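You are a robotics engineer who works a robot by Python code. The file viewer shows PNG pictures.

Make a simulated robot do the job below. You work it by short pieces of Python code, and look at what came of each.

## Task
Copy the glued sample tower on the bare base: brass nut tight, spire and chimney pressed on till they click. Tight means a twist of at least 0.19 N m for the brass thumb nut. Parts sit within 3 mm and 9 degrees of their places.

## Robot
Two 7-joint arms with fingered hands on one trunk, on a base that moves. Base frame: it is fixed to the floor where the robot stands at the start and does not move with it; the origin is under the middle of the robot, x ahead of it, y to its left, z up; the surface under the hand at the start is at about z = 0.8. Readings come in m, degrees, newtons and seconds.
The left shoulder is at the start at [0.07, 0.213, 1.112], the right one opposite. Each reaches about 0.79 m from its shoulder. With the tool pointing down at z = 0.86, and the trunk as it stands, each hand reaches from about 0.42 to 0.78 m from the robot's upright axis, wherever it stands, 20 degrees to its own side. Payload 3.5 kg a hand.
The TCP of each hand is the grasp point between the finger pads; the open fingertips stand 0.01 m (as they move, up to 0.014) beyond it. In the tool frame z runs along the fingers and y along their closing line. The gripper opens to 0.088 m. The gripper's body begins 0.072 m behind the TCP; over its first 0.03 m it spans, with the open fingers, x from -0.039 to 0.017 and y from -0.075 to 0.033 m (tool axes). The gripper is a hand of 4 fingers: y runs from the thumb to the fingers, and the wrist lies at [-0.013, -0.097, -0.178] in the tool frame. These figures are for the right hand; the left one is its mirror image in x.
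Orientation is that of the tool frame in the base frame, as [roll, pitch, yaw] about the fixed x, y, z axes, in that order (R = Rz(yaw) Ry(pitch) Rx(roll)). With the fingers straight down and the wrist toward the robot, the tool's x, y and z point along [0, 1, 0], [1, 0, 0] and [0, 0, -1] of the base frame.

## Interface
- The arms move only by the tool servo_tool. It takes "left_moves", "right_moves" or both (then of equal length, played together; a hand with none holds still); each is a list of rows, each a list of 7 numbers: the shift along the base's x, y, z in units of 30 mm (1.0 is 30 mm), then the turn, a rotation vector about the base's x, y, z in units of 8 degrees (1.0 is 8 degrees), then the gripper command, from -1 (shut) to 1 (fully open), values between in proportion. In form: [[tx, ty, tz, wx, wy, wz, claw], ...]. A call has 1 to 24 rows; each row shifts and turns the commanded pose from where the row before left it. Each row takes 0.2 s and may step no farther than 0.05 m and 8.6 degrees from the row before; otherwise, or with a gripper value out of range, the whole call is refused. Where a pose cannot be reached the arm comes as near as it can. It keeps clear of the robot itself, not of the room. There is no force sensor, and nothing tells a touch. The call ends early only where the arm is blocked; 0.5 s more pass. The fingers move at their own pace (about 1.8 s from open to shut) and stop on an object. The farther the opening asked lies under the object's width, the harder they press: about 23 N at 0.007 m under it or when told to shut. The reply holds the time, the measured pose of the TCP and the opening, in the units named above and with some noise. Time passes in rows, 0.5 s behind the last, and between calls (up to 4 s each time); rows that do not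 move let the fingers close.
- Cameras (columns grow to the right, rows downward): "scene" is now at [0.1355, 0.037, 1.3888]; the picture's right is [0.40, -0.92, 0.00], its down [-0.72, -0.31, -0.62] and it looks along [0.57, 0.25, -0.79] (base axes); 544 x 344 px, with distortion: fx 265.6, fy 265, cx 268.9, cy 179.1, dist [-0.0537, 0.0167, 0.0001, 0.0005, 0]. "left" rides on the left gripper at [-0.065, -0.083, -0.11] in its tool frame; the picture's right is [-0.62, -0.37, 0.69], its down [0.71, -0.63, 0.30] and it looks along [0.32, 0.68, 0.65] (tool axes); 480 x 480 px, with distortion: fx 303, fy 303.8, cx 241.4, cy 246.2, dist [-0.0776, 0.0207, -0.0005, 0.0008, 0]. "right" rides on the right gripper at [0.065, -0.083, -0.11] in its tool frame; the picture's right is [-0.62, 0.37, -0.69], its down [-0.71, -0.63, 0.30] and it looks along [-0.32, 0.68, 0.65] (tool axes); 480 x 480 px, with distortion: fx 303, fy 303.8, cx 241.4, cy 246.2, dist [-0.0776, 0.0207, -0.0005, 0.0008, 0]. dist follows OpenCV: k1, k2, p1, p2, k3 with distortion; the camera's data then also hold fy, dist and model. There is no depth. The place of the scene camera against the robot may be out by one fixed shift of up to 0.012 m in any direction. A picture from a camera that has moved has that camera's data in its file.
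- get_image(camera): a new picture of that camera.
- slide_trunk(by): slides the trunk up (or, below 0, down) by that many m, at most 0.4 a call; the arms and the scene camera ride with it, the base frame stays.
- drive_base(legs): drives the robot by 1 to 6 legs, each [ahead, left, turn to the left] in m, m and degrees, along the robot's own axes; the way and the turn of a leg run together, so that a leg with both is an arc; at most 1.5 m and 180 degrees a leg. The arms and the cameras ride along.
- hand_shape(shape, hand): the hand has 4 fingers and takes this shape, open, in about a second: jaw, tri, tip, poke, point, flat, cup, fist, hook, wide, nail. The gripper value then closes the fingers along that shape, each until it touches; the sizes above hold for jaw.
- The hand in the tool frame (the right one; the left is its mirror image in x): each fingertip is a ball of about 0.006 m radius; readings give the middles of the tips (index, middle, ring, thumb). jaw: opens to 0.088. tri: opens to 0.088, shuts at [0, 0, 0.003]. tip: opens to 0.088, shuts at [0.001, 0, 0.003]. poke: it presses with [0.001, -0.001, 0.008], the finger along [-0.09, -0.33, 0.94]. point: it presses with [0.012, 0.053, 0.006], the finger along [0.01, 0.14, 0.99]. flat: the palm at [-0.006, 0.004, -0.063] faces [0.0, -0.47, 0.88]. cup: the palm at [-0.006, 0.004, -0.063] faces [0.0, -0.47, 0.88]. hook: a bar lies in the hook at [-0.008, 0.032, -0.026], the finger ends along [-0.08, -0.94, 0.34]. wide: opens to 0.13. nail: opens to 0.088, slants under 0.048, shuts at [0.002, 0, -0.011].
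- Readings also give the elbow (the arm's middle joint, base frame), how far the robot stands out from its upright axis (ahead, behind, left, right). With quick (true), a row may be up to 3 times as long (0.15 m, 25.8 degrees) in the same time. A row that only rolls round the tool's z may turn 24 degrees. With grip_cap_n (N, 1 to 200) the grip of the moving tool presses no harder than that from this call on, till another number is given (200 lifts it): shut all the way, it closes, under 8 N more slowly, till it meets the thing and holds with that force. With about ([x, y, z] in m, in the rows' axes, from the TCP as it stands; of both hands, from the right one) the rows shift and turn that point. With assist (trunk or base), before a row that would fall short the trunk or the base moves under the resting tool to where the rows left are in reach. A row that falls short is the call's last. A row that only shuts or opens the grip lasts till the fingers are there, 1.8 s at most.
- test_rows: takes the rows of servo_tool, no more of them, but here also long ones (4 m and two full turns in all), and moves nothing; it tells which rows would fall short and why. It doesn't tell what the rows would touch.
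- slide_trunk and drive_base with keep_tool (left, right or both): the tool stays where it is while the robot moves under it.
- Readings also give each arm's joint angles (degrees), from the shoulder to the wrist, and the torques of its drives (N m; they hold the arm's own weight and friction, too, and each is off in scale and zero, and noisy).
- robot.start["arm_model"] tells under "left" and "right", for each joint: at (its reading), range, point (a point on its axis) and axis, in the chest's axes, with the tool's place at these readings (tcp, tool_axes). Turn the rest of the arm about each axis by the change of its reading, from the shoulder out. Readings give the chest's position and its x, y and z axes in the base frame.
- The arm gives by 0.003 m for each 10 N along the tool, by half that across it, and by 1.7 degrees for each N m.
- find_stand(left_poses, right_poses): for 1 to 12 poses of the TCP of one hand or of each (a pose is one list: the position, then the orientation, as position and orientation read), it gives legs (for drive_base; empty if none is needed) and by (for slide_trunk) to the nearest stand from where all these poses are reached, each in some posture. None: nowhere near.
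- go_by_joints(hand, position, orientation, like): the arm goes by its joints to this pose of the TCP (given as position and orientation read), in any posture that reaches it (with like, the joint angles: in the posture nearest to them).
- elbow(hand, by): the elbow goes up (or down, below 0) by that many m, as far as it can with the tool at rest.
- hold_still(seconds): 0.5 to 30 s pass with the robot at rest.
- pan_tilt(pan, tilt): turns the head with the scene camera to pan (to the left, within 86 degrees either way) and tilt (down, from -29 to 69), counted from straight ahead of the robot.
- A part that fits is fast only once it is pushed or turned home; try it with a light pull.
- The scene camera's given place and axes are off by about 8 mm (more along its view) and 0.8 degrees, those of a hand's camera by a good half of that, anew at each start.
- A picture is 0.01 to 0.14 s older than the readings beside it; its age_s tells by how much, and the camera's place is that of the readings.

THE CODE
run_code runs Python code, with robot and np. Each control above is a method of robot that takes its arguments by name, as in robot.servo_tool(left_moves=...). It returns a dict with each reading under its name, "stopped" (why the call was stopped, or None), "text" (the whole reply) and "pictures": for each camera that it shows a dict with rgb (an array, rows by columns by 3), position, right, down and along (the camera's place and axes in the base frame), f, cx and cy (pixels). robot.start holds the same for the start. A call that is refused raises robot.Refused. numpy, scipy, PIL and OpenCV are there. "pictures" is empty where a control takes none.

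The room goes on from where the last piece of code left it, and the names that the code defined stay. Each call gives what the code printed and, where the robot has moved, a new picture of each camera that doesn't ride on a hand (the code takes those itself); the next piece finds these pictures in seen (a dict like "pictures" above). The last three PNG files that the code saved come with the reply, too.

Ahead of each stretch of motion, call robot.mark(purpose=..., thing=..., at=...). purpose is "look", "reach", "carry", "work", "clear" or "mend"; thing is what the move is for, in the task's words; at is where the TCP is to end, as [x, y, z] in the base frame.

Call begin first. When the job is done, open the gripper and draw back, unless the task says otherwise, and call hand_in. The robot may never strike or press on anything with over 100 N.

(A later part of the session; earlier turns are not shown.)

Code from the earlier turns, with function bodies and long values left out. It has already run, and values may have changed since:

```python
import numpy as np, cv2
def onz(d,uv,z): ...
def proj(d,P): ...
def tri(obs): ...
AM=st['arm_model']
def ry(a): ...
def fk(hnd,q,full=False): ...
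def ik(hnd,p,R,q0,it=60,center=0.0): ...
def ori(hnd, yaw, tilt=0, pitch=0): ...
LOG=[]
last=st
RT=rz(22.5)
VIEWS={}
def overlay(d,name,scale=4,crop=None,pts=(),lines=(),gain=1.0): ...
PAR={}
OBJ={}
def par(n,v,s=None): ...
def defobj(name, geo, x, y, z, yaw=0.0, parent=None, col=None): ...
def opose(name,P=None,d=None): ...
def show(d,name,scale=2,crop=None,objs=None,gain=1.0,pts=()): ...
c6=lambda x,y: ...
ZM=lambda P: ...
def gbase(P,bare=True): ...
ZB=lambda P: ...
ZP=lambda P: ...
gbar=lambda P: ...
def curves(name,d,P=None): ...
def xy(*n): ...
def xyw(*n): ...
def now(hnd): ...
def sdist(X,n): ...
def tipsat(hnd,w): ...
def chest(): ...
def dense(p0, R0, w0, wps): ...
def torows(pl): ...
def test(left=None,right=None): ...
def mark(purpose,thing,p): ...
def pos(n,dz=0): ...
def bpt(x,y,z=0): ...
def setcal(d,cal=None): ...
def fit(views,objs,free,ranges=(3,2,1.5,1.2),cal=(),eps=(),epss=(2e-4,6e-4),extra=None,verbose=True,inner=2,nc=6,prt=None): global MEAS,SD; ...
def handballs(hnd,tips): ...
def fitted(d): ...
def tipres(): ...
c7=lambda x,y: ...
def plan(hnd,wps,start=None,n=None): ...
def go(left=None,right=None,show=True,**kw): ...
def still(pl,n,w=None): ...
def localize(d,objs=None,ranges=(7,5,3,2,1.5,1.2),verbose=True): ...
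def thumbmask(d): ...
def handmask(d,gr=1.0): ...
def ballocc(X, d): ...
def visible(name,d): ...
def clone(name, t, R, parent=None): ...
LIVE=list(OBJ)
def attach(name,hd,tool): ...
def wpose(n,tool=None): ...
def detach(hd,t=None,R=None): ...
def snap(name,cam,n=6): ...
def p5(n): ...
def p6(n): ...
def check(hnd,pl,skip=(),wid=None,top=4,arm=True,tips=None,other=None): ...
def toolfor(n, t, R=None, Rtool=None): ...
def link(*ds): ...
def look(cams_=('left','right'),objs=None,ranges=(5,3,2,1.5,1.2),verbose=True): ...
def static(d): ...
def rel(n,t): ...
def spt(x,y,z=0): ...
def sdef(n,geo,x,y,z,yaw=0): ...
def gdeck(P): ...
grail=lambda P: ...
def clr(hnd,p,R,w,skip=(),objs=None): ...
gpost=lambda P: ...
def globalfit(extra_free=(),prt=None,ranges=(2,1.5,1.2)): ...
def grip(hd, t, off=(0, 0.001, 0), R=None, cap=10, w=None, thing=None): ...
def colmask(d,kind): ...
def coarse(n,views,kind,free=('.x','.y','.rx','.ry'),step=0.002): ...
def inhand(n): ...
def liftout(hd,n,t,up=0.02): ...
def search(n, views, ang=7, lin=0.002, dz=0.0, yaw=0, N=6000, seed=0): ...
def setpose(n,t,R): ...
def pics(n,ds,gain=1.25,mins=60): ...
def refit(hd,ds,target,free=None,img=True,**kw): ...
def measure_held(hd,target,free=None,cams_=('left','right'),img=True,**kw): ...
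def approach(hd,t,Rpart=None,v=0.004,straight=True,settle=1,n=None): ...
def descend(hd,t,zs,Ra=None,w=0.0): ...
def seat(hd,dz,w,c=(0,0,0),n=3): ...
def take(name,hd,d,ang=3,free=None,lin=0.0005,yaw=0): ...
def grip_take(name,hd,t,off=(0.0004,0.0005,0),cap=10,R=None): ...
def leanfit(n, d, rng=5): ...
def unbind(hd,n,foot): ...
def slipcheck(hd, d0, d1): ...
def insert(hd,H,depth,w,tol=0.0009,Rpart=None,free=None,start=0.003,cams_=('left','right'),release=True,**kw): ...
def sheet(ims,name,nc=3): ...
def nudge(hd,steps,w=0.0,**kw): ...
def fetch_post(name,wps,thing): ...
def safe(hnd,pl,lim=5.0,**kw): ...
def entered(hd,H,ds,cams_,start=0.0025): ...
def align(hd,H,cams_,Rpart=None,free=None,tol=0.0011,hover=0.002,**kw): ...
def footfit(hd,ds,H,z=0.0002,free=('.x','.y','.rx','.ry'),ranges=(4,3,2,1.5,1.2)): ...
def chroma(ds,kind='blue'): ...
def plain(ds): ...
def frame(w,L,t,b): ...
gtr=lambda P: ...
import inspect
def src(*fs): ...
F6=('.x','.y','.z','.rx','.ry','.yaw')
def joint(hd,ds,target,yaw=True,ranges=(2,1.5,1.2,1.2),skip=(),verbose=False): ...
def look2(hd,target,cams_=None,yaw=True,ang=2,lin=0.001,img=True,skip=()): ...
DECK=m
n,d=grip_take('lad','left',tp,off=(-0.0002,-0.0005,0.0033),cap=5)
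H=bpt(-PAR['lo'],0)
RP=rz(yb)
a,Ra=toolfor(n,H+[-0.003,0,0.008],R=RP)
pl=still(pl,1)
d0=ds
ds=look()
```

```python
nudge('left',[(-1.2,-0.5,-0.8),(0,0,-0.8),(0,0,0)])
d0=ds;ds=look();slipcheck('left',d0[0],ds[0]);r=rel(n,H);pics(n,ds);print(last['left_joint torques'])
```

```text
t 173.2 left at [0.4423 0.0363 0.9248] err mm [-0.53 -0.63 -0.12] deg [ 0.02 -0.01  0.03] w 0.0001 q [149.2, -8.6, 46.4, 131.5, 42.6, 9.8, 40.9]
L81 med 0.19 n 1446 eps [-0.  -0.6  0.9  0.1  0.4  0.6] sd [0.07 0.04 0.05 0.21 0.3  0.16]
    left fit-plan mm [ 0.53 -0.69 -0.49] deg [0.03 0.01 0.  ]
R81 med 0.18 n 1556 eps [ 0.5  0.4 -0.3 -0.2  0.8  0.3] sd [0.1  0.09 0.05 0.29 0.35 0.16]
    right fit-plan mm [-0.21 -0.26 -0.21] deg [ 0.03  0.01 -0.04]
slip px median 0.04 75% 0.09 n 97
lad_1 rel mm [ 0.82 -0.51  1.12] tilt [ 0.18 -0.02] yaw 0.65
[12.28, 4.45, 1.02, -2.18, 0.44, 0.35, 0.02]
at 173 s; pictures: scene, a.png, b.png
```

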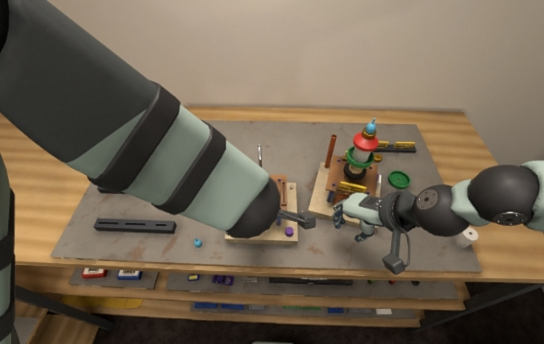

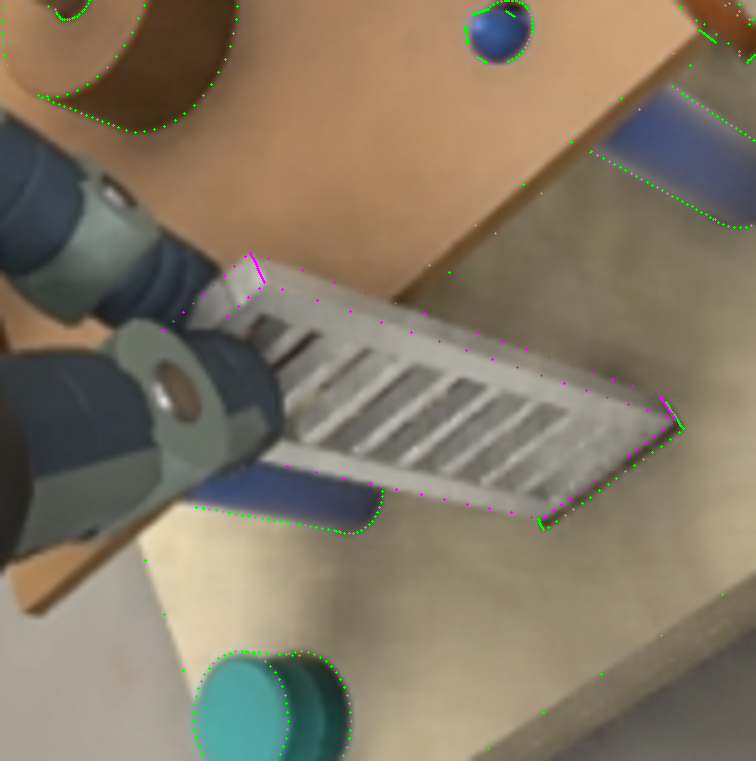

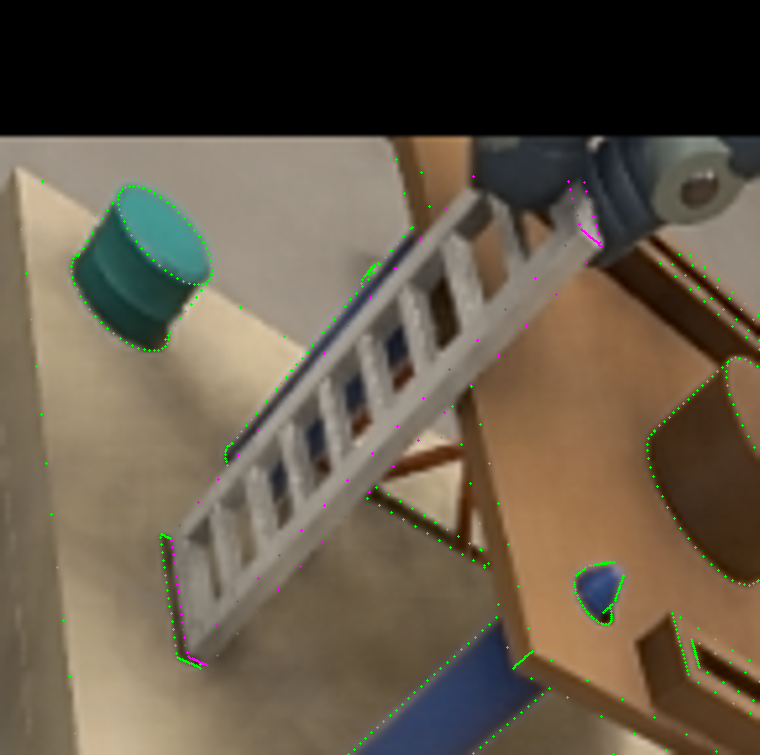

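```python
nudge('left',[(-0.65,0.4,0),(0,0,-0.7),(0,0,-1.2),(0,0,-1.3)])
d0=ds;ds=look();slipcheck('left',d0[0],ds[0]);r=rel(n,H);pics(n,ds);print(last['left_joint torques'])
```

```text
t 174.5 left at [0.4425 0.0372 0.9193] err mm [-0.24  0.5  -1.91] deg [-0.02  0.03  0.02] w 0.0001 q [148.6, -9.1, 46.2, 131.7, 42.6, 10.6, 41.4]
L82 med 0.19 n 1435 eps [-0.3 -0.4 -0.8 -0.  -0.5 -0.1] sd [0.07 0.04 0.04 0.21 0.31 0.16]
    left fit-plan mm [-0.4   0.18 -1.02] deg [-0.    0.01  0.04]
R82 med 0.17 n 1544 eps [ 1.8 -0.4  0.4  0.2  0.4 -1.2] sd [0.1  0.09 0.05 0.29 0.35 0.16]
    right fit-plan mm [ 0.07  0.1  -0.02] deg [-0.01 -0.01 -0.01]
slip px median 0.06 75% 0.14 n 67
lad_1 rel mm [-0.25  0.07 -3.11] tilt [ 0.2  -0.02] yaw 0.68
[12.3, 4.45, 0.89, -1.93, 0.42, 0.39, 0.01]
at 174 s; pictures: scene, a.png, b.png
```

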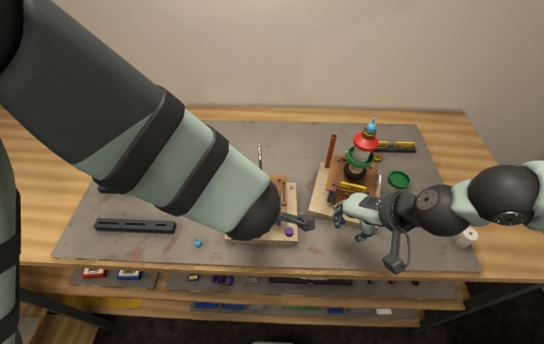

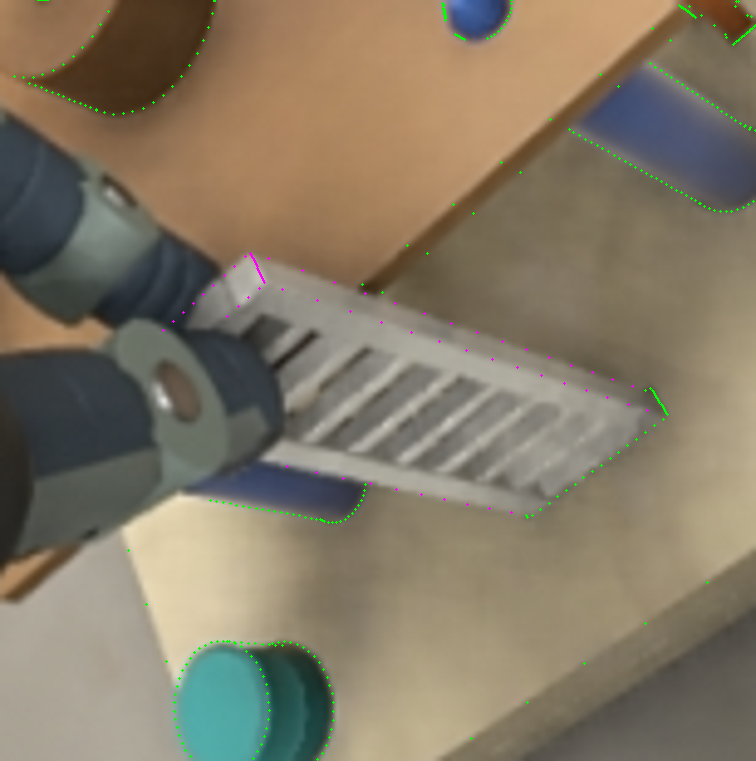

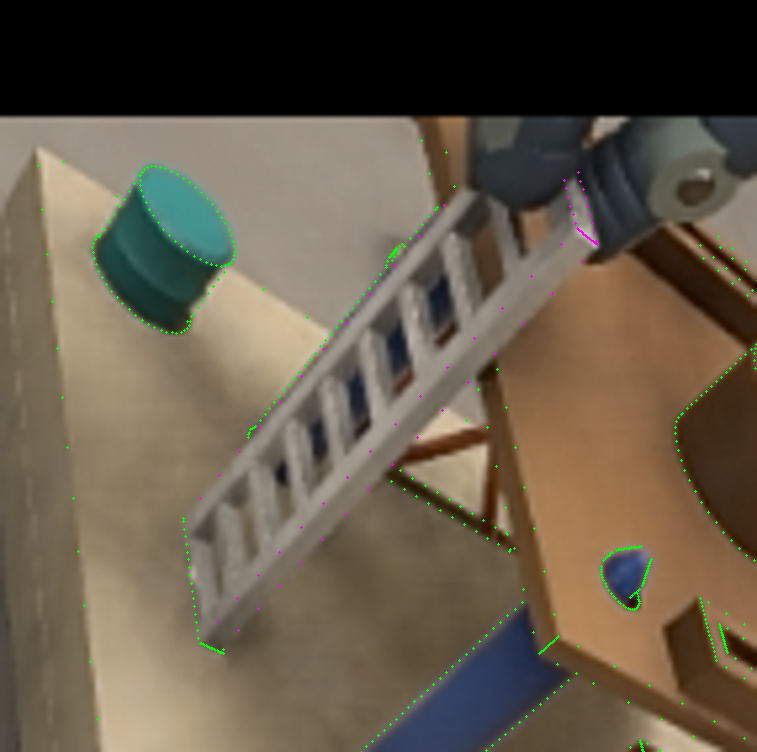

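```python
seat('left',0.008,0.018,c=(0.0001,0,0),n=3)
m=detach('left',H-[0,0,0.012],RP);LAD=m
ds=look(('left','right','scene'),verbose=False);fit(ds[:2],[m],p6(m),ranges=(2,1.5,1.2));rel(m,H);pics(m,ds[1:2])
print({k:round(PAR[k]*1e3,1) for k in ('rt','rl','rH')},[k for k in OBJ if 'rail' in k or 'rack' in k],OBJ['rack2']['geo'](PAR))
d=ds[2];uv=proj(d,np.array([[0.734,-0.33,0.83]]))[0];show(d,'b.png',10,(uv[0]-45,uv[1]-25,uv[0]+45,uv[1]+35),objs=[],gain=1.3)
ims=[]
for v,dd in VIEWS.items():
    if dd['cam']=='scene': continue
    X=np.array([[0.734,-0.29,0.83],[0.734,-0.365,0.83]]);Xc=(X-dd['p'])@dd['R'];uv=proj(dd,X)
    if (Xc[:,2]>0.1).all() and (uv>10).all() and (uv<470).all(): ims.append((v,np.round(Xc[0,2],2)))
print(ims)
```

```text
t 176.9 left at [0.4417 0.0362 0.9121] err mm [-0.72 -0.66 -0.12] deg [0.06 0.11 0.01] w 0.0202 q [147.2, -10.2, 45.6, 131.4, 42.7, 12.0, 42.2]
med|r| L83:0.17/52 R83:0.34/79
lad_2.x=0.28(0.36)  lad_2.y=-0.62(0.41)  lad_2.z=0.19(0.23)  lad_2.rx=-0.67(0.38)  lad_2.ry=-1.27(0.37)  lad_2.yaw=-0.65(0.27)
lad_2 rel mm [  0.28  -0.62 -11.81] tilt [-1.28  0.66] yaw -0.29
{'rt': np.float64(1.9), 'rl': np.float64(26.9), 'rH': np.float64(26.9)} ['rack1', 'rack2', 's_rail1', 's_rail2'] [('box', np.float64(-0.01292567565434089), np.float64(0.01292567565434089), np.float64(-0.09489052878307923), np.float64(0.09489052878307923), 0, np.float64(0.01945876744147112))]
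[('R0', np.float64(0.49)), ('R1', np.float64(0.53)), ('R2', np.float64(0.44)), ('R4', np.float64(0.38)), ('R5', np.float64(0.37)), ('L6', np.float64(0.48)), ('L7', np.float64(0.48)), ('L8', np.float64(0.48)), ('L9', np.float64(0.48)), ('R10', np.float64(0.38)), ('L13', np.float64(0.42)), ('R13', np.float64(0.38)), ('L14', np.float64(0.42)), ('R14', np.float64(0.38)), ('L15', np.float64(0.41)), ('R15', np.float64(0.38)), ('R17', np.float64(0.38)), ('L19', np.float64(0.45)), ('R19', np.float64(0.38)), ('L20', np.float64(0.45)), ('R20', np.float64(0.38)), ('L21', np.float64(0.45)), ('R21', np.float64(0.38)), ('L22', np.float64(0.45)), ('R22', np.float64(0.38)), ('L23', np.float64(0.45)), ('R23', np.float64(0.38)), ('L24', np.float64(0.45)), ('R24', np.float64(0.38)), ('L25', np.float64(0.45)), ('R25', np.float64(0.38)), ('L26', np.float64(0.45)), ('R26', np.float64(0.38)), ('L27', np.float64(0.45)), ('R27', np.float64(0.38)), ('L28', np.float64(0.45)), ('R28', np.float64(0.38)), ('R29', np.float64(0.38)), ('L31', np.float64(0.45)), ('R31', np.float64(0.38)), ('L32', np.float64(0.44)), ('R32', np.float64(0.38)), ('L33', np.float64(0.44)), ('R33', np.float64(0.38)), ('L34', np.float64(0.44)), ('R34', np.float64(0.38)), ('L35', np.float64(0.44)), ('R35', np.float64(0.38)), ('L36', np.float64(0.44)), ('R36', np.float64(0.38)), ('L37', np.float64(0.43)), ('R37', np.float64(0.38)), ('L38', np.float64(0.48)), ('R38', np.float64(0.38)), ('L39', np.float64(0.48)), ('R39', np.float64(0.38)), ('R40', np.float64(0.38)), ('R43', np.float64(0.38)), ('R44', np.float64(0.38)), ('R45', np.float64(0.38)), ('R46', np.float64(0.38)), ('R47', np.float64(0.38)), ('R51', np.float64(0.38)), ('L52', np.float64(0.54)), ('R52', np.float64(0.38)), ('L53', np.float64(0.54)), ('R53', np.float64(0.38)),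 ('L54', np.float64(0.54)), ('R54', np.float64(0.38)), ('L55', np.float64(0.54)), ('R55', np.float64(0.38)), ('L56', np.float64(0.53)), ('R56', np.float64(0.38)), ('L59', np.float64(0.54)), ('L60', np.float64(0.41)), ('R60', np.float64(0.38)), ('L61', np.float64(0.41)), ('R61', np.float64(0.38)), ('L62', np.float64(0.4)), ('R62', np.float64(0.38)), ('L63', np.float64(0.4)), ('R63', np.float64(0.38)), ('L67', np.float64(0.57)), ('L68', np.float64(0.56)), ('L69', np.float64(0.55)), ('L70', np.float64(0.53)), ('R70', np.float64(0.38)), ('L71', np.float64(0.49)), ('R71', np.float64(0.38)), ('L72', np.float64(0.46)), ('R72', np.float64(0.38)), ('L73', np.float64(0.45)), ('R73', np.float64(0.38)), ('L74', np.float64(0.45)), ('R74', np.float64(0.38)), ('L75', np.float64(0.45)), ('R75', np.float64(0.38)), ('R78', np.float64(0.38)), ('R79', np.float64(0.38)), ('R80', np.float64(0.38)), ('R81', np.float64(0.38)), ('R82', np.float64(0.38)), ('R83', np.float64(0.38))]
at 177 s; pictures: scene, a.png, b.png
```

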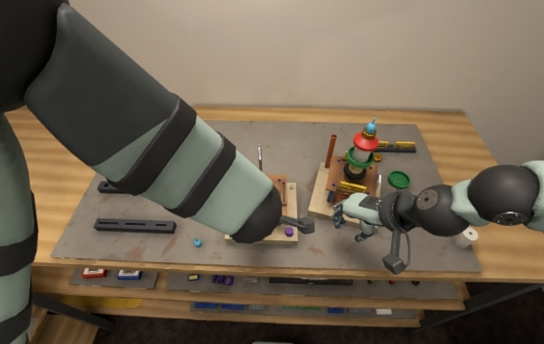

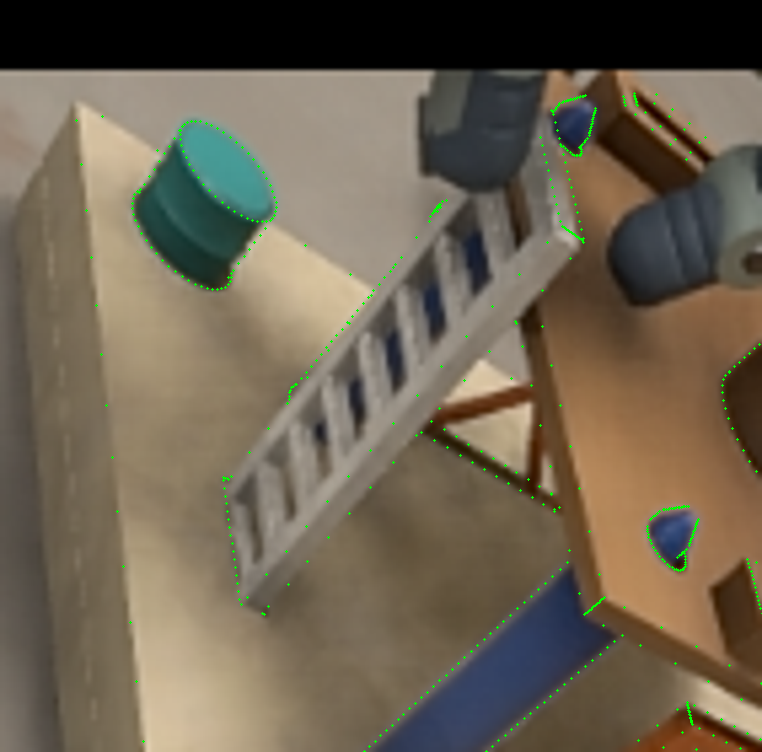

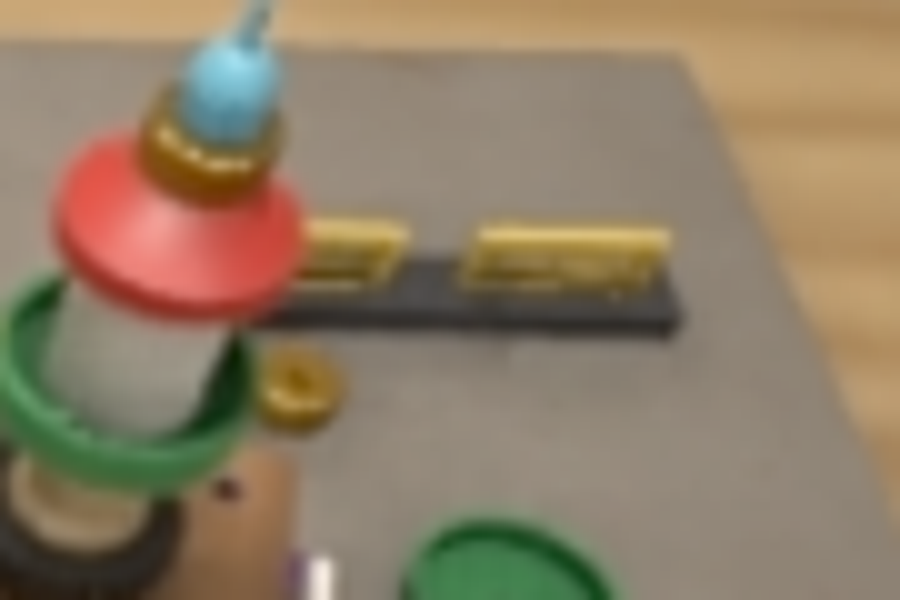

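```python
DS83=ds
ims=[]
for v in ['R0','R1','R2','R4','R83','L71','L72','L60','L6']:
    dd=VIEWS[v];uv=proj(dd,np.array([[0.734,-0.33,0.83]]))[0];ims.append(overlay(dd,None,4,(uv[0]-75,uv[1]-75,uv[0]+75,uv[1]+75),gain=1.3))
sheet(ims,'a.png',3)
dd=VIEWS['L71'];uv=proj(dd,np.array([[0.5547,-0.168,0.91]]))[0];overlay(dd,'b.png',8,(uv[0]-70,uv[1]-50,uv[0]+70,uv[1]+50),gain=1.2)
```

```text
at 177 s; pictures: a.png, b.png
```

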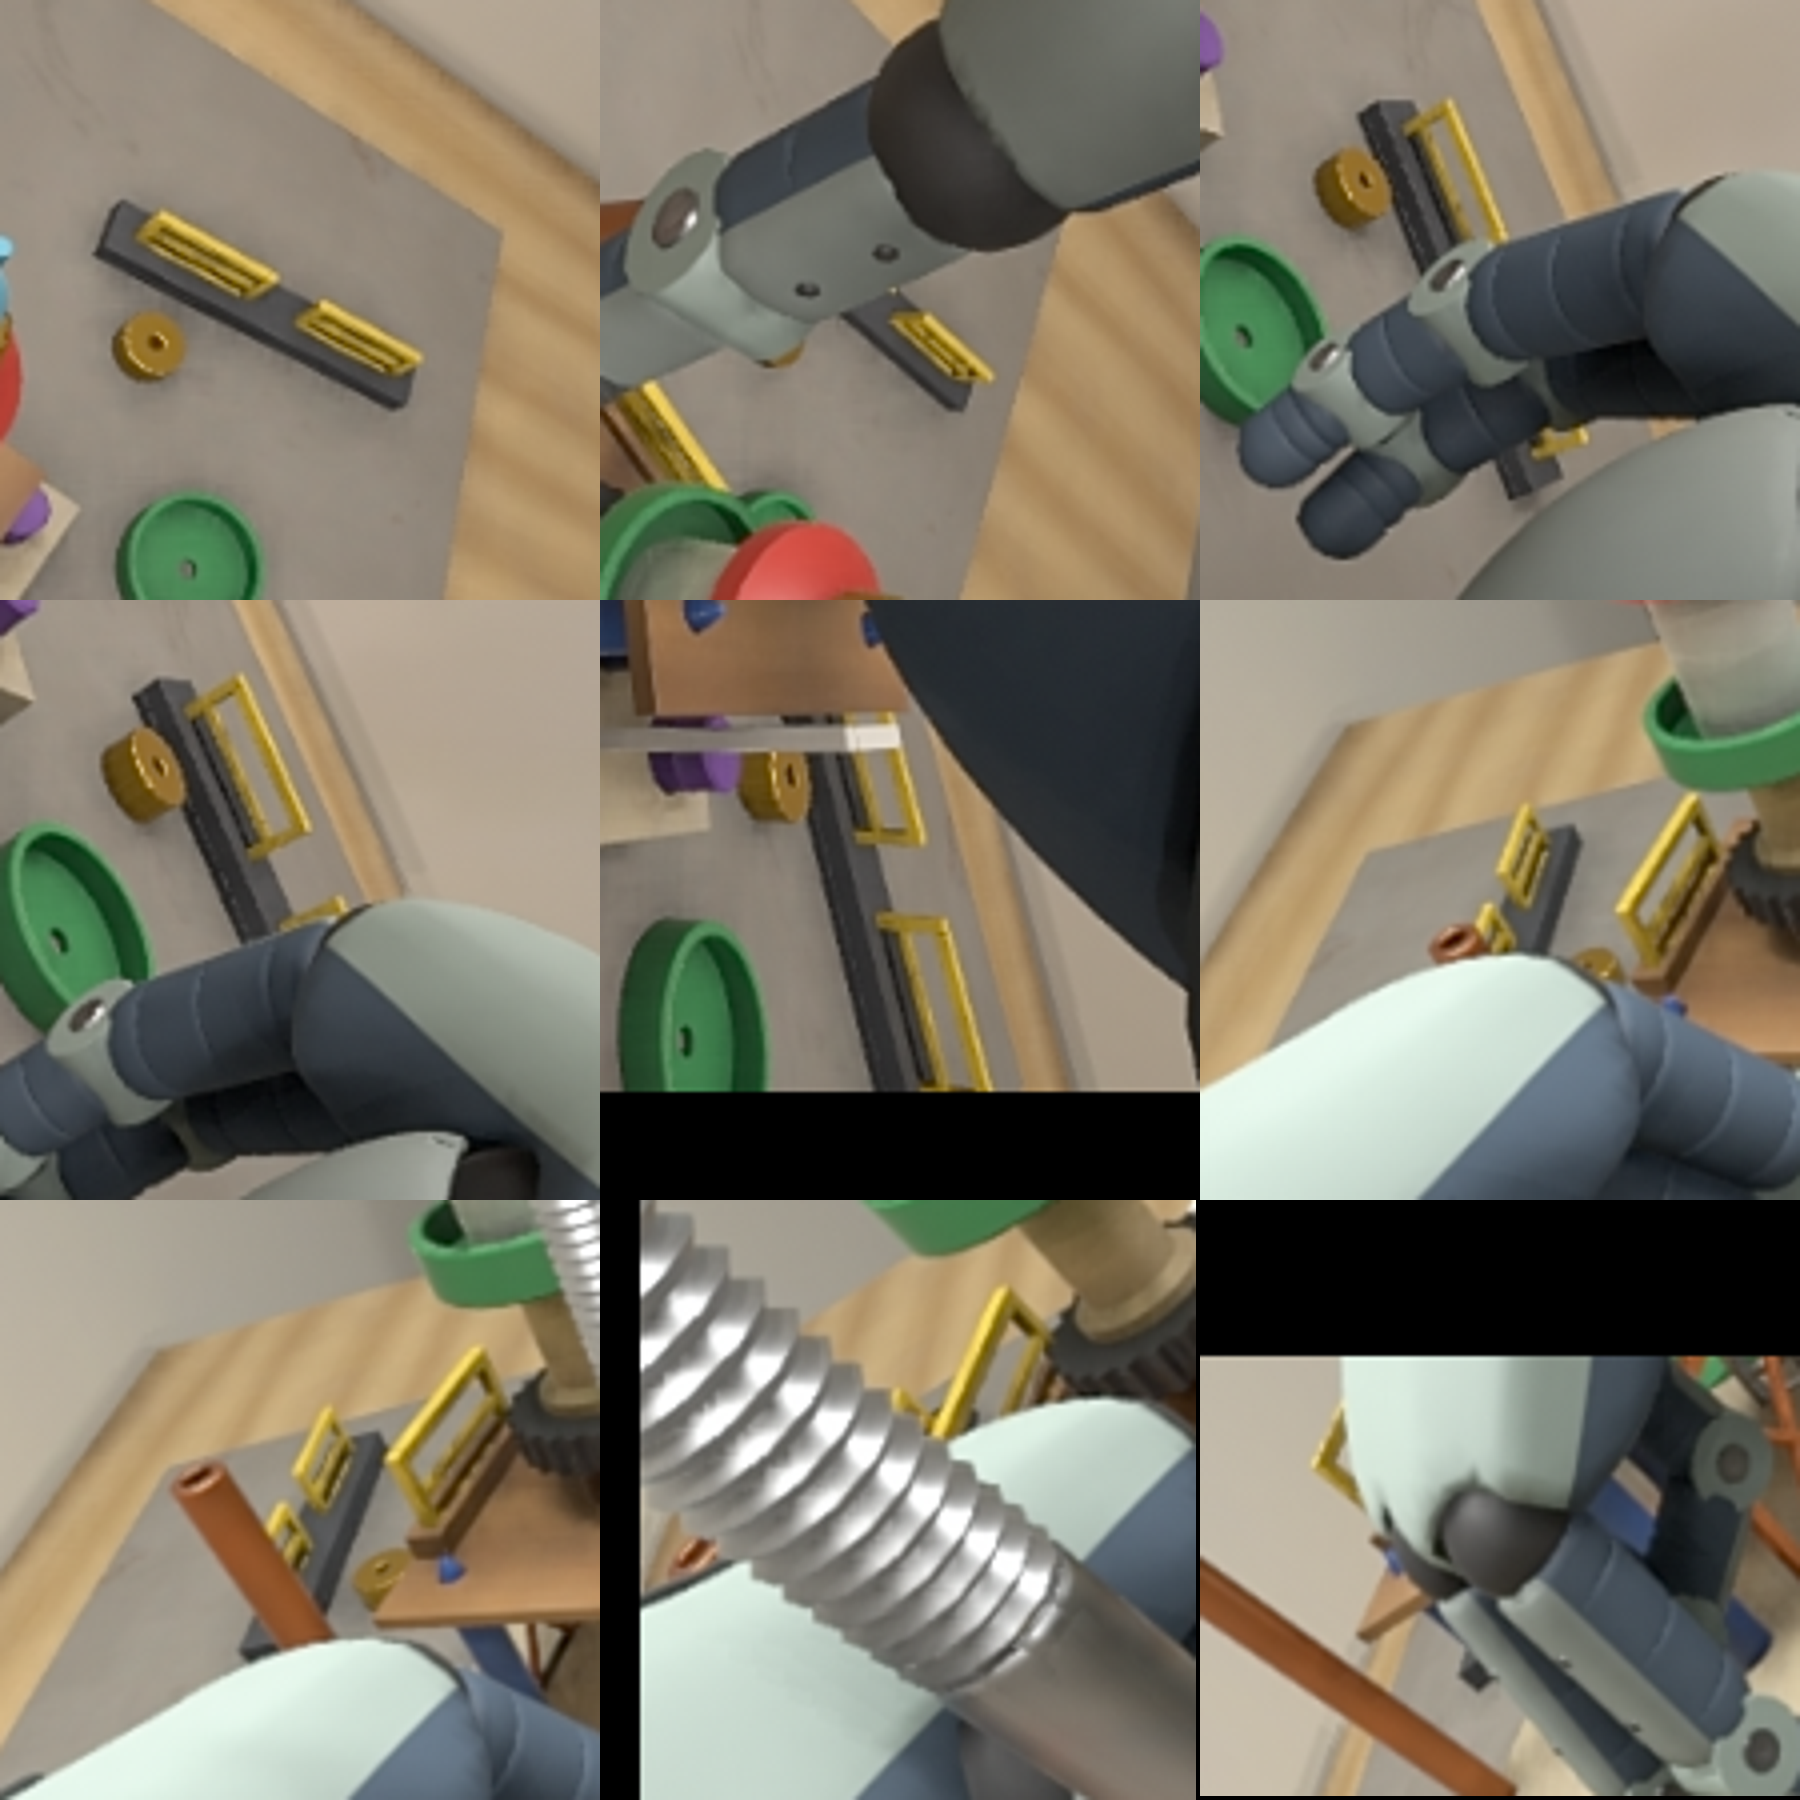

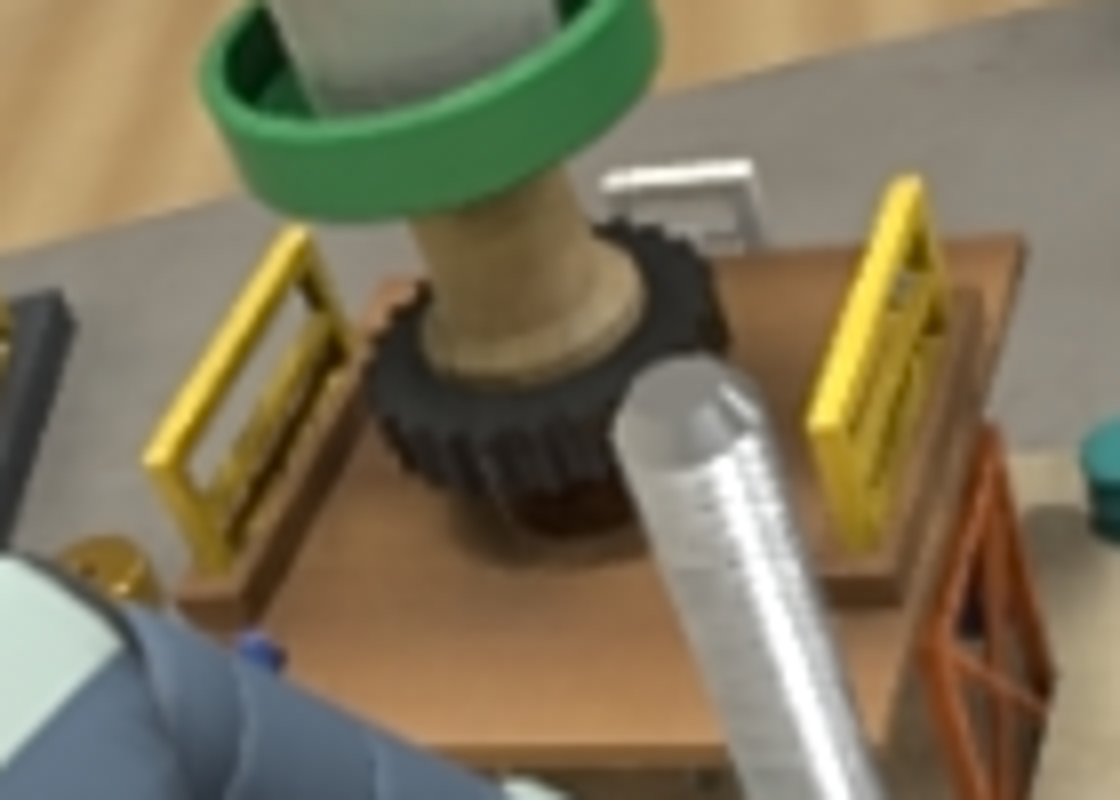

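```python
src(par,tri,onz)
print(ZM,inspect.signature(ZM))
d=VIEWS['R0'];uv=proj(d,np.array([[0.734,-0.33,0.83]]))[0];c0=np.array([int(uv[0]-75),int(uv[1]-75)])
px=lambda x,y,c0=c0:c0+np.array([x,y])/4-0.375
d4=VIEWS['R4'];uv=proj(d4,np.array([[0.734,-0.33,0.83]]))[0];c4=np.array([int(uv[0]-75),int(uv[1]-75)])
def tri2(obs):
    from scipy.optimize import least_squares
    r=least_squares(lambda X:np.concatenate([proj(v,X[None])[0]-u for v,u in obs]),np.array([0.734,-0.3,0.84]));return r.x,np.round(r.fun,1)
print(tri2([(d,px(163,213)),(d4,px(240,80,c4))]),tri2([(d,px(277,277)),(d4,px(307,228,c4))]),tri2([(d,px(324,304)),(d4,px(340,302,c4))]))
print(tri2([(d,px(122,202)),(d4,px(190,82,c4))]),tri2([(d,px(97,252)),(d4,px(136,95,c4))]))
for p in [(422,360),(397,405),(408,400)]:
    print([np.round(onz(d,px(*p),z),4) for z in (0.812,0.822,0.842)])
```

```text
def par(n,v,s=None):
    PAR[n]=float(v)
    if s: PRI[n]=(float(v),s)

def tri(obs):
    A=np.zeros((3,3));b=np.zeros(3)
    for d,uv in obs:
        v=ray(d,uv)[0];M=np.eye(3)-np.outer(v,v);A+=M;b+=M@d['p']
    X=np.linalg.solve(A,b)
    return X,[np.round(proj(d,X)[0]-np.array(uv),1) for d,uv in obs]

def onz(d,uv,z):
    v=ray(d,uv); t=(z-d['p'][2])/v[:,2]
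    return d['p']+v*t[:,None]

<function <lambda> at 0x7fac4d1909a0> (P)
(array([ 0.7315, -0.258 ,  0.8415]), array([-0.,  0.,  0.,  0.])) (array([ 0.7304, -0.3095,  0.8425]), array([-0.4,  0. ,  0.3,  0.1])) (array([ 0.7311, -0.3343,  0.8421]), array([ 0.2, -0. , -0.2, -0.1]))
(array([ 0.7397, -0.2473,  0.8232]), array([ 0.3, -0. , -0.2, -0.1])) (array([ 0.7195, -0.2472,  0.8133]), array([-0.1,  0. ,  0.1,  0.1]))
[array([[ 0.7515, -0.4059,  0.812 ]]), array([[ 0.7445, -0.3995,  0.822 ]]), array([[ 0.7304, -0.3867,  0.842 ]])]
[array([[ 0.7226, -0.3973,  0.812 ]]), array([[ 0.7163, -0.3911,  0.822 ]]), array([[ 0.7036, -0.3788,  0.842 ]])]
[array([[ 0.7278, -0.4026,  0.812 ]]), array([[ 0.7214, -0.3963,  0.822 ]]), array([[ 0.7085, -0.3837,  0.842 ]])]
at 177 s; pictures: none, as the robot has not moved
```

```python
par('r3w',0.011);par('r3l',0.075);par('r3h',0.011);par('rz0',0.815);par('rb',0.004)
grail2=lambda P:frame(P['rl'],P['rH'],P['rt'],P['rb'])
defobj('rack3',lambda P:[('box',-P['r3w'],P['r3w'],-P['r3l'],P['r3l'],0,P['r3h'])],0.730,-0.3225,ZM,0.0)
defobj('ra1',grail2,0.7308,-0.284,lambda P:P['rz0'],0.0);defobj('ra2',grail2,0.7308,-0.3605,lambda P:P['rz0'],0.0)
LIVE+=['rack3','ra1','ra2']
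vs=['R0','R2','R4','R83','L71','L72','S83']
for v in vs: VIEWS[v]['objs']=[o for o in VIEWS[v]['objs'] if o not in('rack3','ra1','ra2')]+['rack3','ra1','ra2']
fit(vs,['rack3','ra1','ra2'],['rack3.x','rack3.y','rack3.yaw','r3w','r3l','r3h','ra1.x','ra1.y','ra1.yaw','ra2.x','ra2.y','ra2.yaw','rz0'],ranges=(2.5,2,1.5,1.2,1.2))
ims=[]
for v in vs[:6]:
    dd=VIEWS[v];uv=proj(dd,np.array([[0.734,-0.33,0.83]]))[0];ims.append(show(dd,None,5,(uv[0]-60,uv[1]-60,uv[0]+60,uv[1]+60),objs=['rack3','ra1','ra2','nut'],gain=1.3))
sheet(ims,'a.png',3)
```

```text
med|r| R0:0.29/410 R2:0.25/200 R4:0.16/262 R83:0.21/189 L71:0.18/228 L72:0.19/228 S83:0.27/272
rack3.x=730.59(0.15)  rack3.y=-321.53(0.16)  rack3.yaw=0.47(0.11)  r3w=12.18(0.12)  r3l=74.93(0.16)  r3h=10.42(0.10)  ra1.x=729.71(0.12)  ra1.y=-283.61(0.07)  ra1.yaw=0.15(0.28)  ra2.x=730.04(0.11)  ra2.y=-359.22(0.10)  ra2.yaw=0.58(0.25)  rz0=816.13(0.06)
at 177 s; pictures: a.png
```

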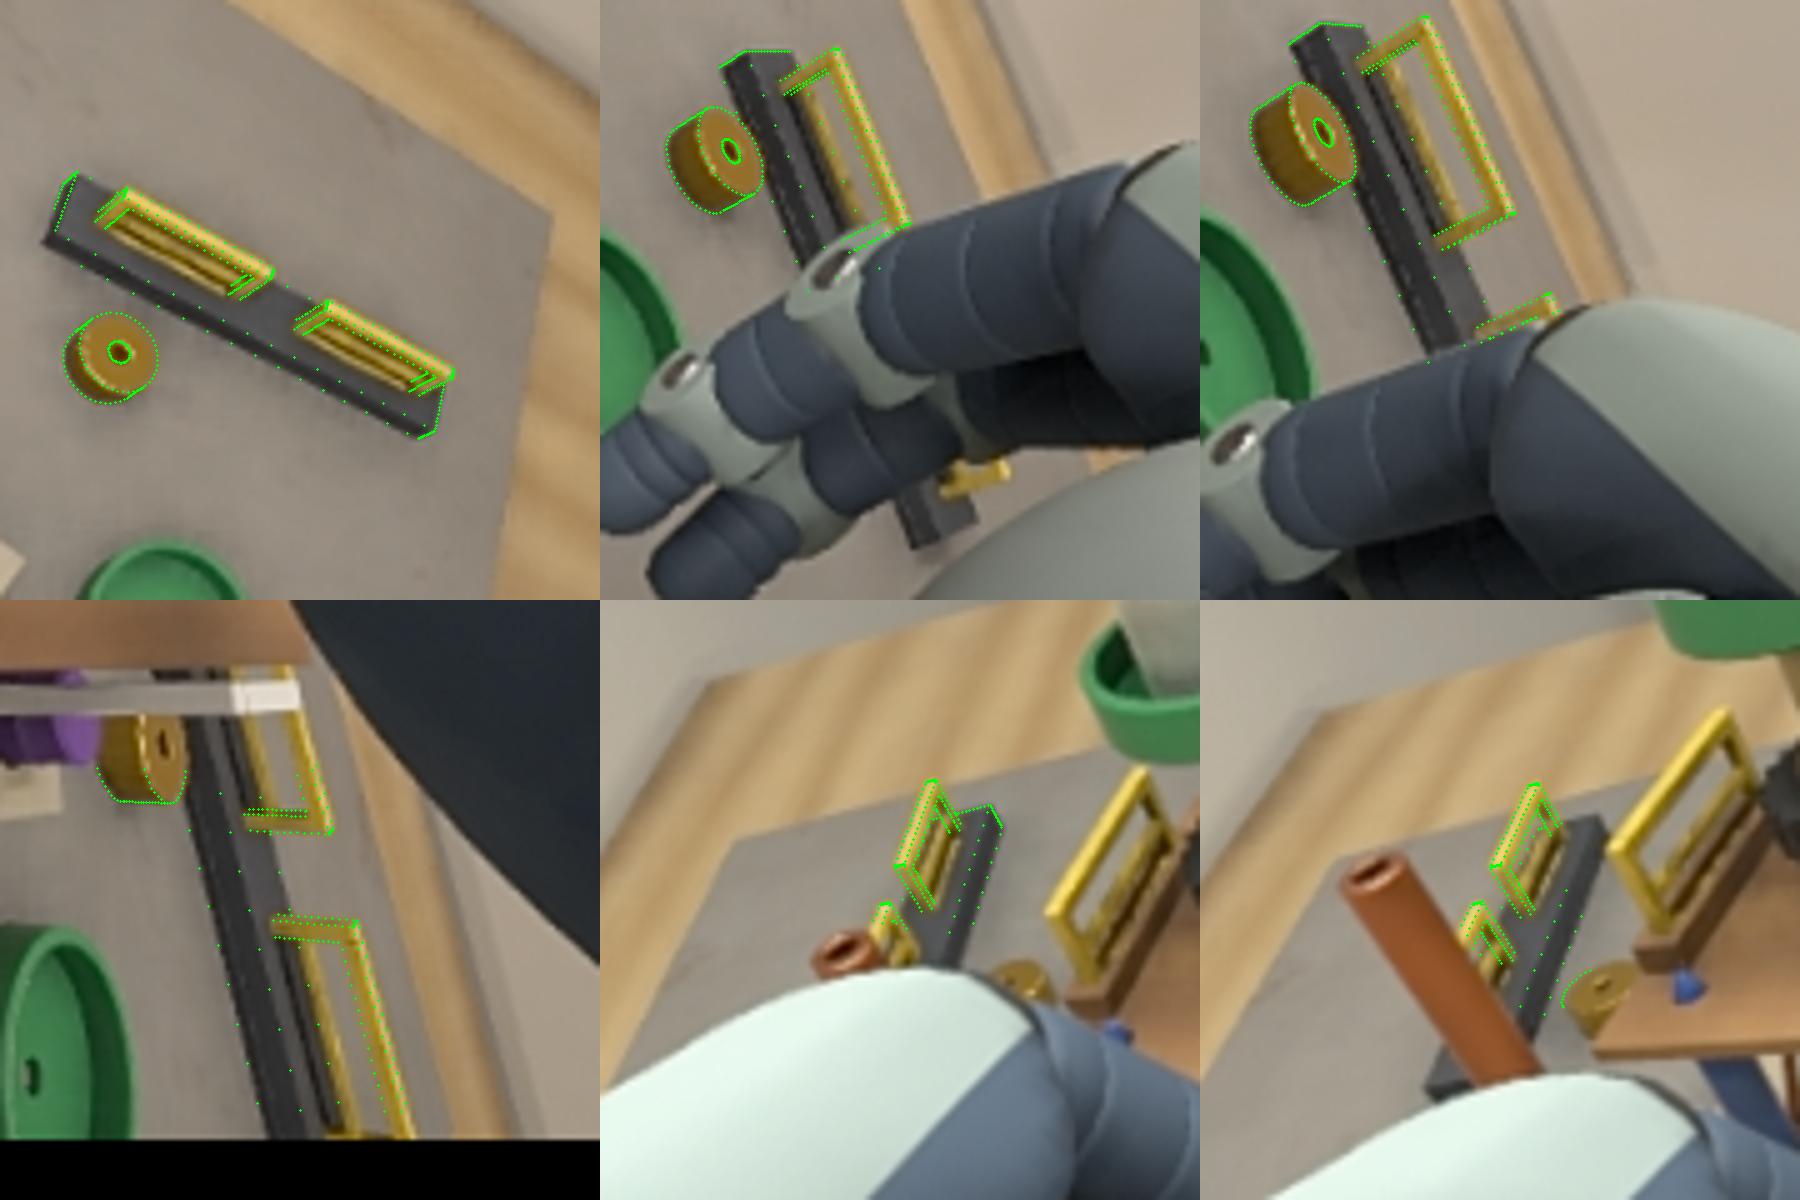

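```python
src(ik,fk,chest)
print([k for k in last if 'elbow' in k],last['right_elbow'] if 'right_elbow' in last else None)
def dpt(x,y,z): t,R=opose(DECK);return t+R@np.array([x,y,z])
SR=dpt(PAR['dro'],0,PAR['dsh']);SL=dpt(-PAR['dro'],0,PAR['dsh']);print(SR,SL)
print(last['right_shape'],last['right_fingertips'],last['right_joint angles'])
```

```text
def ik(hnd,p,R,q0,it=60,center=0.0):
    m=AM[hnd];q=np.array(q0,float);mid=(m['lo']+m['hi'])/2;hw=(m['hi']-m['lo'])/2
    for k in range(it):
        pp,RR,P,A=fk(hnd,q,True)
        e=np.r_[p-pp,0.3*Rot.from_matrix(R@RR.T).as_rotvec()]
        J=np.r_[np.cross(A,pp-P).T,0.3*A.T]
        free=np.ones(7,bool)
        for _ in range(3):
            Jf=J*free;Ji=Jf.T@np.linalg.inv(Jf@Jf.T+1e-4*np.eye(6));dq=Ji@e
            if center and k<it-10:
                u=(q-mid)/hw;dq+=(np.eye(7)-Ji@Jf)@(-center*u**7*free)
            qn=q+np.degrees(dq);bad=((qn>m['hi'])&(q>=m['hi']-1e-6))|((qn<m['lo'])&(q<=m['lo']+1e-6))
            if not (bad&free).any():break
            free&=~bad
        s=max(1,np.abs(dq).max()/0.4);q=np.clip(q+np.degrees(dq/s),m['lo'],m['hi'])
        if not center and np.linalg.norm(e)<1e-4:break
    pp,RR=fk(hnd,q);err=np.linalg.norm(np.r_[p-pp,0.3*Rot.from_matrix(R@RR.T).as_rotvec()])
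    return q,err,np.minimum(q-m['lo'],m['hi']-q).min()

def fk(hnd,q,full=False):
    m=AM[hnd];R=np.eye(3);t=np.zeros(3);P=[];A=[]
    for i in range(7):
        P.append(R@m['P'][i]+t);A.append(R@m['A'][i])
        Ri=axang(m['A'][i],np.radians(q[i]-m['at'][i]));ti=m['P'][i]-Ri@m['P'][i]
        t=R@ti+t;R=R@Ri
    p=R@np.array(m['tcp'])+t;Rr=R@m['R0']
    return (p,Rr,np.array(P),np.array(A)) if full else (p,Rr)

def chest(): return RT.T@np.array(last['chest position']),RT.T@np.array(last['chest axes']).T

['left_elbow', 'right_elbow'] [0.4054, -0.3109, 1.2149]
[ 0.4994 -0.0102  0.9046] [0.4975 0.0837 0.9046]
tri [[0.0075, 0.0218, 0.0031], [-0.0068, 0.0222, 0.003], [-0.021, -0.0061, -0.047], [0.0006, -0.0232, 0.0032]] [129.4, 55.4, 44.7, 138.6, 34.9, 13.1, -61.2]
at 177 s; pictures: none, as the robot has not moved
```

```python
def armballs(hd,q,cp=None):
    c,cR=chest();cp=c if cp is None else cp;J=fk(hd,q,True)[2]@cR.T+cp
    return np.array([J[5],(J[4]+J[5])/2,J[4],(2*J[4]+J[3])/3,(J[4]+2*J[3])/3,J[3]])
def sweep(hd,p,R,objs=('stower','rod'),dz=0.,N=40,q0=None):
    cp,cR=chest();cp=cp+[0,0,dz];m=AM[hd];rng=np.random.default_rng(1);out=[];q0=np.array(last[hd+'_joint angles']) if q0 is None else q0
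    for i in range(N):
        q,e,mg=ik(hd,cR.T@(p-cp),cR.T@R,np.clip(q0+rng.normal(0,35,7),m['lo'],m['hi']),40)
        if e>0.001: continue
        F=armballs(hd,q,cp);out.append((round(F[5,2],3),round(F[5,1],2),int(mg),int(min((sdist(F,o)-0.052).min() for o in objs)*1e3)))
    out=sorted(set(out));return out[::max(1,len(out)//7)]
TIPS0=np.array([[0.0,0.018,0.003],[-0.007,-0.003,-0.04],[-0.021,-0.006,-0.047],[0,-0.018,0.003]])
def hclr(hd,p,R,tips,objs):
    B=handballs(hd,tips);X=p+B[:,:3]@R.T;return sorted([(int((sdist(X,o)-B[:,3]).min()*1e3),o) for o in objs])[:3]
for nm,p,R in [('ra1',pos('ra1',0.028),ori('right',0)),('ra1 t25',pos('ra1',0.028),ori('right',0,25)),('ra2',pos('ra2',0.028),ori('right',0)),('ra2 t25',pos('ra2',0.028),ori('right',0,25)),('SR',SR+[0,0,0.021],ori('right',90)),('SR25',SR+[0,0,0.021],ori('right',90,20)),('SL25',SL+[0.004,0,0.021],ori('right',90,25)),('SL far',SL+[0.045,-0.03,0.05],ori('right',90,25)),('far2',np.array([0.55,-0.01,0.96]),ori('right',90,25))]:
    print(nm,hclr('right',p,R,TIPS0,['stower','rod','nut','dish',DECK,LAD]),sweep('right',p,R))
print([(np.round(l['left_elbow'],3).tolist(),l['left_position']) for l in LOG if 136.9<l['clock']<137.1],LOG[-1]['left_elbow'],RT)
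```

```text
ra1 [(14, 'nut'), (33, 'stower'), (71, 'dish')] [(np.float64(1.064), np.float64(-0.33), 28, 65), (np.float64(1.12), np.float64(-0.33), 41, 57), (np.float64(1.137), np.float64(-0.33), 48, 52), (np.float64(1.141), np.float64(-0.32), 48, 51), (np.float64(1.146), np.float64(-0.32), 47, 50), (np.float64(1.152), np.float64(-0.32), 46, 48), (np.float64(1.157), np.float64(-0.31), 45, 47), (np.float64(1.165), np.float64(-0.3), 42, 46), (np.float64(1.176), np.float64(-0.28), 36, 47)]
ra1 t25 [(14, 'nut'), (67, 'dish'), (67, 'stower')] [(np.float64(1.08), np.float64(-0.31), 13, 109), (np.float64(1.097), np.float64(-0.35), 37, 113), (np.float64(1.103), np.float64(-0.36), 39, 112), (np.float64(1.107), np.float64(-0.36), 40, 112), (np.float64(1.112), np.float64(-0.35), 41, 113), (np.float64(1.114), np.float64(-0.35), 42, 113), (np.float64(1.118), np.float64(-0.35), 42, 114), (np.float64(1.122), np.float64(-0.35), 42, 114), (np.float64(1.125), np.float64(-0.34), 42, 114)]
ra2 [(68, 'nut'), (73, 'dish'), (74, 'stower')] [(np.float64(1.081), np.float64(-0.33), 21, 128), (np.float64(1.115), np.float64(-0.34), 35, 113), (np.float64(1.126), np.float64(-0.34), 39, 109), (np.float64(1.131), np.float64(-0.34), 40, 108), (np.float64(1.135), np.float64(-0.34), 41, 107), (np.float64(1.139), np.float64(-0.34), 42, 107), (np.float64(1.145), np.float64(-0.33), 43, 107), (np.float64(1.151), np.float64(-0.33), 44, 109)]
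ra2 t25 [(66, 'nut'), (74, 'dish'), (123, 'stower')] [(np.float64(1.055), np.float64(-0.33), 9, 146), (np.float64(1.056), np.float64(-0.33), 9, 146), (np.float64(1.058), np.float64(-0.33), 9, 141), (np.float64(1.059), np.float64(-0.34), 11, 147), (np.float64(1.059), np.float64(-0.33), 9, 141), (np.float64(1.059), np.float64(-0.33), 9, 142), (np.float64(1.059), np.float64(-0.33), 10, 142), (np.float64(1.061), np.float64(-0.34), 11, 146), (np.float64(1.061), np.float64(-0.34), 11, 147), (np.float64(1.061), np.float64(-0.33), 10, 144), (np.float64(1.061), np.float64(-0.33), 11, 145), (np.float64(1.061), np.float64(-0.33), 11, 146)]
SR [(7, 'rod'), (11, 'deck_10'), (31, 'stower')] [(np.float64(1.071), np.float64(-0.31), 0, 18), (np.float64(1.204), np.float64(-0.33), 46, 18), (np.float64(1.214), np.float64(-0.32), 46, 18), (np.float64(1.223), np.float64(-0.32), 46, 18), (np.float64(1.238), np.float64(-0.31), 45, 18), (np.float64(1.253), np.float64(-0.3), 43, 18), (np.float64(1.261), np.float64(-0.29), 41, 18), (np.float64(1.269), np.float64(-0.28), 39, 18)]
SR25 [(8, 'rod'), (11, 'deck_10'), (13, 'stower')] [(np.float64(1.177), np.float64(-0.29), 36, 4), (np.float64(1.195), np.float64(-0.29), 41, 3), (np.float64(1.201), np.float64(-0.28), 40, 1), (np.float64(1.211), np.float64(-0.28), 39, 0), (np.float64(1.22), np.float64(-0.28), 38, -3), (np.float64(1.224), np.float64(-0.27), 37, -5), (np.float64(1.228), np.float64(-0.27), 36, -6), (np.float64(1.24), np.float64(-0.25), 31, -13)]
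SL25 [(10, 'rod'), (11, 'deck_10'), (57, 'lad_2')] [(np.float64(1.162), np.float64(-0.19), 23, 54), (np.float64(1.171), np.float64(-0.2), 24, 54), (np.float64(1.175), np.float64(-0.2), 24, 54), (np.float64(1.18), np.float64(-0.2), 24, 54), (np.float64(1.184), np.float64(-0.2), 24, 54), (np.float64(1.187), np.float64(-0.2), 24, 54), (np.float64(1.191), np.float64(-0.2), 23, 51), (np.float64(1.193), np.float64(-0.2), 23, 50), (np.float64(1.196), np.float64(-0.18), 19, 39)]
SL far [(34, 'rod'), (42, 'deck_10'), (98, 'stower')] [(np.float64(1.169), np.float64(-0.16), 16, 71), (np.float64(1.177), np.float64(-0.19), 21, 24), (np.float64(1.18), np.float64(-0.19), 21, 55), (np.float64(1.181), np.float64(-0.19), 21, 53), (np.float64(1.182), np.float64(-0.19), 22, 51), (np.float64(1.183), np.float64(-0.19), 22, 49), (np.float64(1.184), np.float64(-0.19), 22, 40), (np.float64(1.184), np.float64(-0.19), 22, 44)]
far2 [(46, 'stower'), (49, 'rod'), (51, 'deck_10')] [(np.float64(1.181), np.float64(-0.2), 24, 49), (np.float64(1.187), np.float64(-0.22), 27, 44), (np.float64(1.189), np.float64(-0.22), 28, 42), (np.float64(1.191), np.float64(-0.23), 29, 39), (np.float64(1.193), np.float64(-0.23), 29, 37), (np.float64(1.195), np.float64(-0.23), 30, 29), (np.float64(1.196), np.float64(-0.23), 30, 28), (np.float64(1.197), np.float64(-0.23), 30, 19), (np.float64(1.197), np.float64(-0.23), 30, 22)]
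[([0.274, 0.321, 1.217], [0.47, 0.1809, 0.9072])] [0.1952, 0.2331, 1.344] [[ 0.9239 -0.3827  0.    ]
 [ 0.3827  0.9239  0.    ]
 [ 0.      0.      1.    ]]
at 177 s; pictures: none, as the robot has not moved
```

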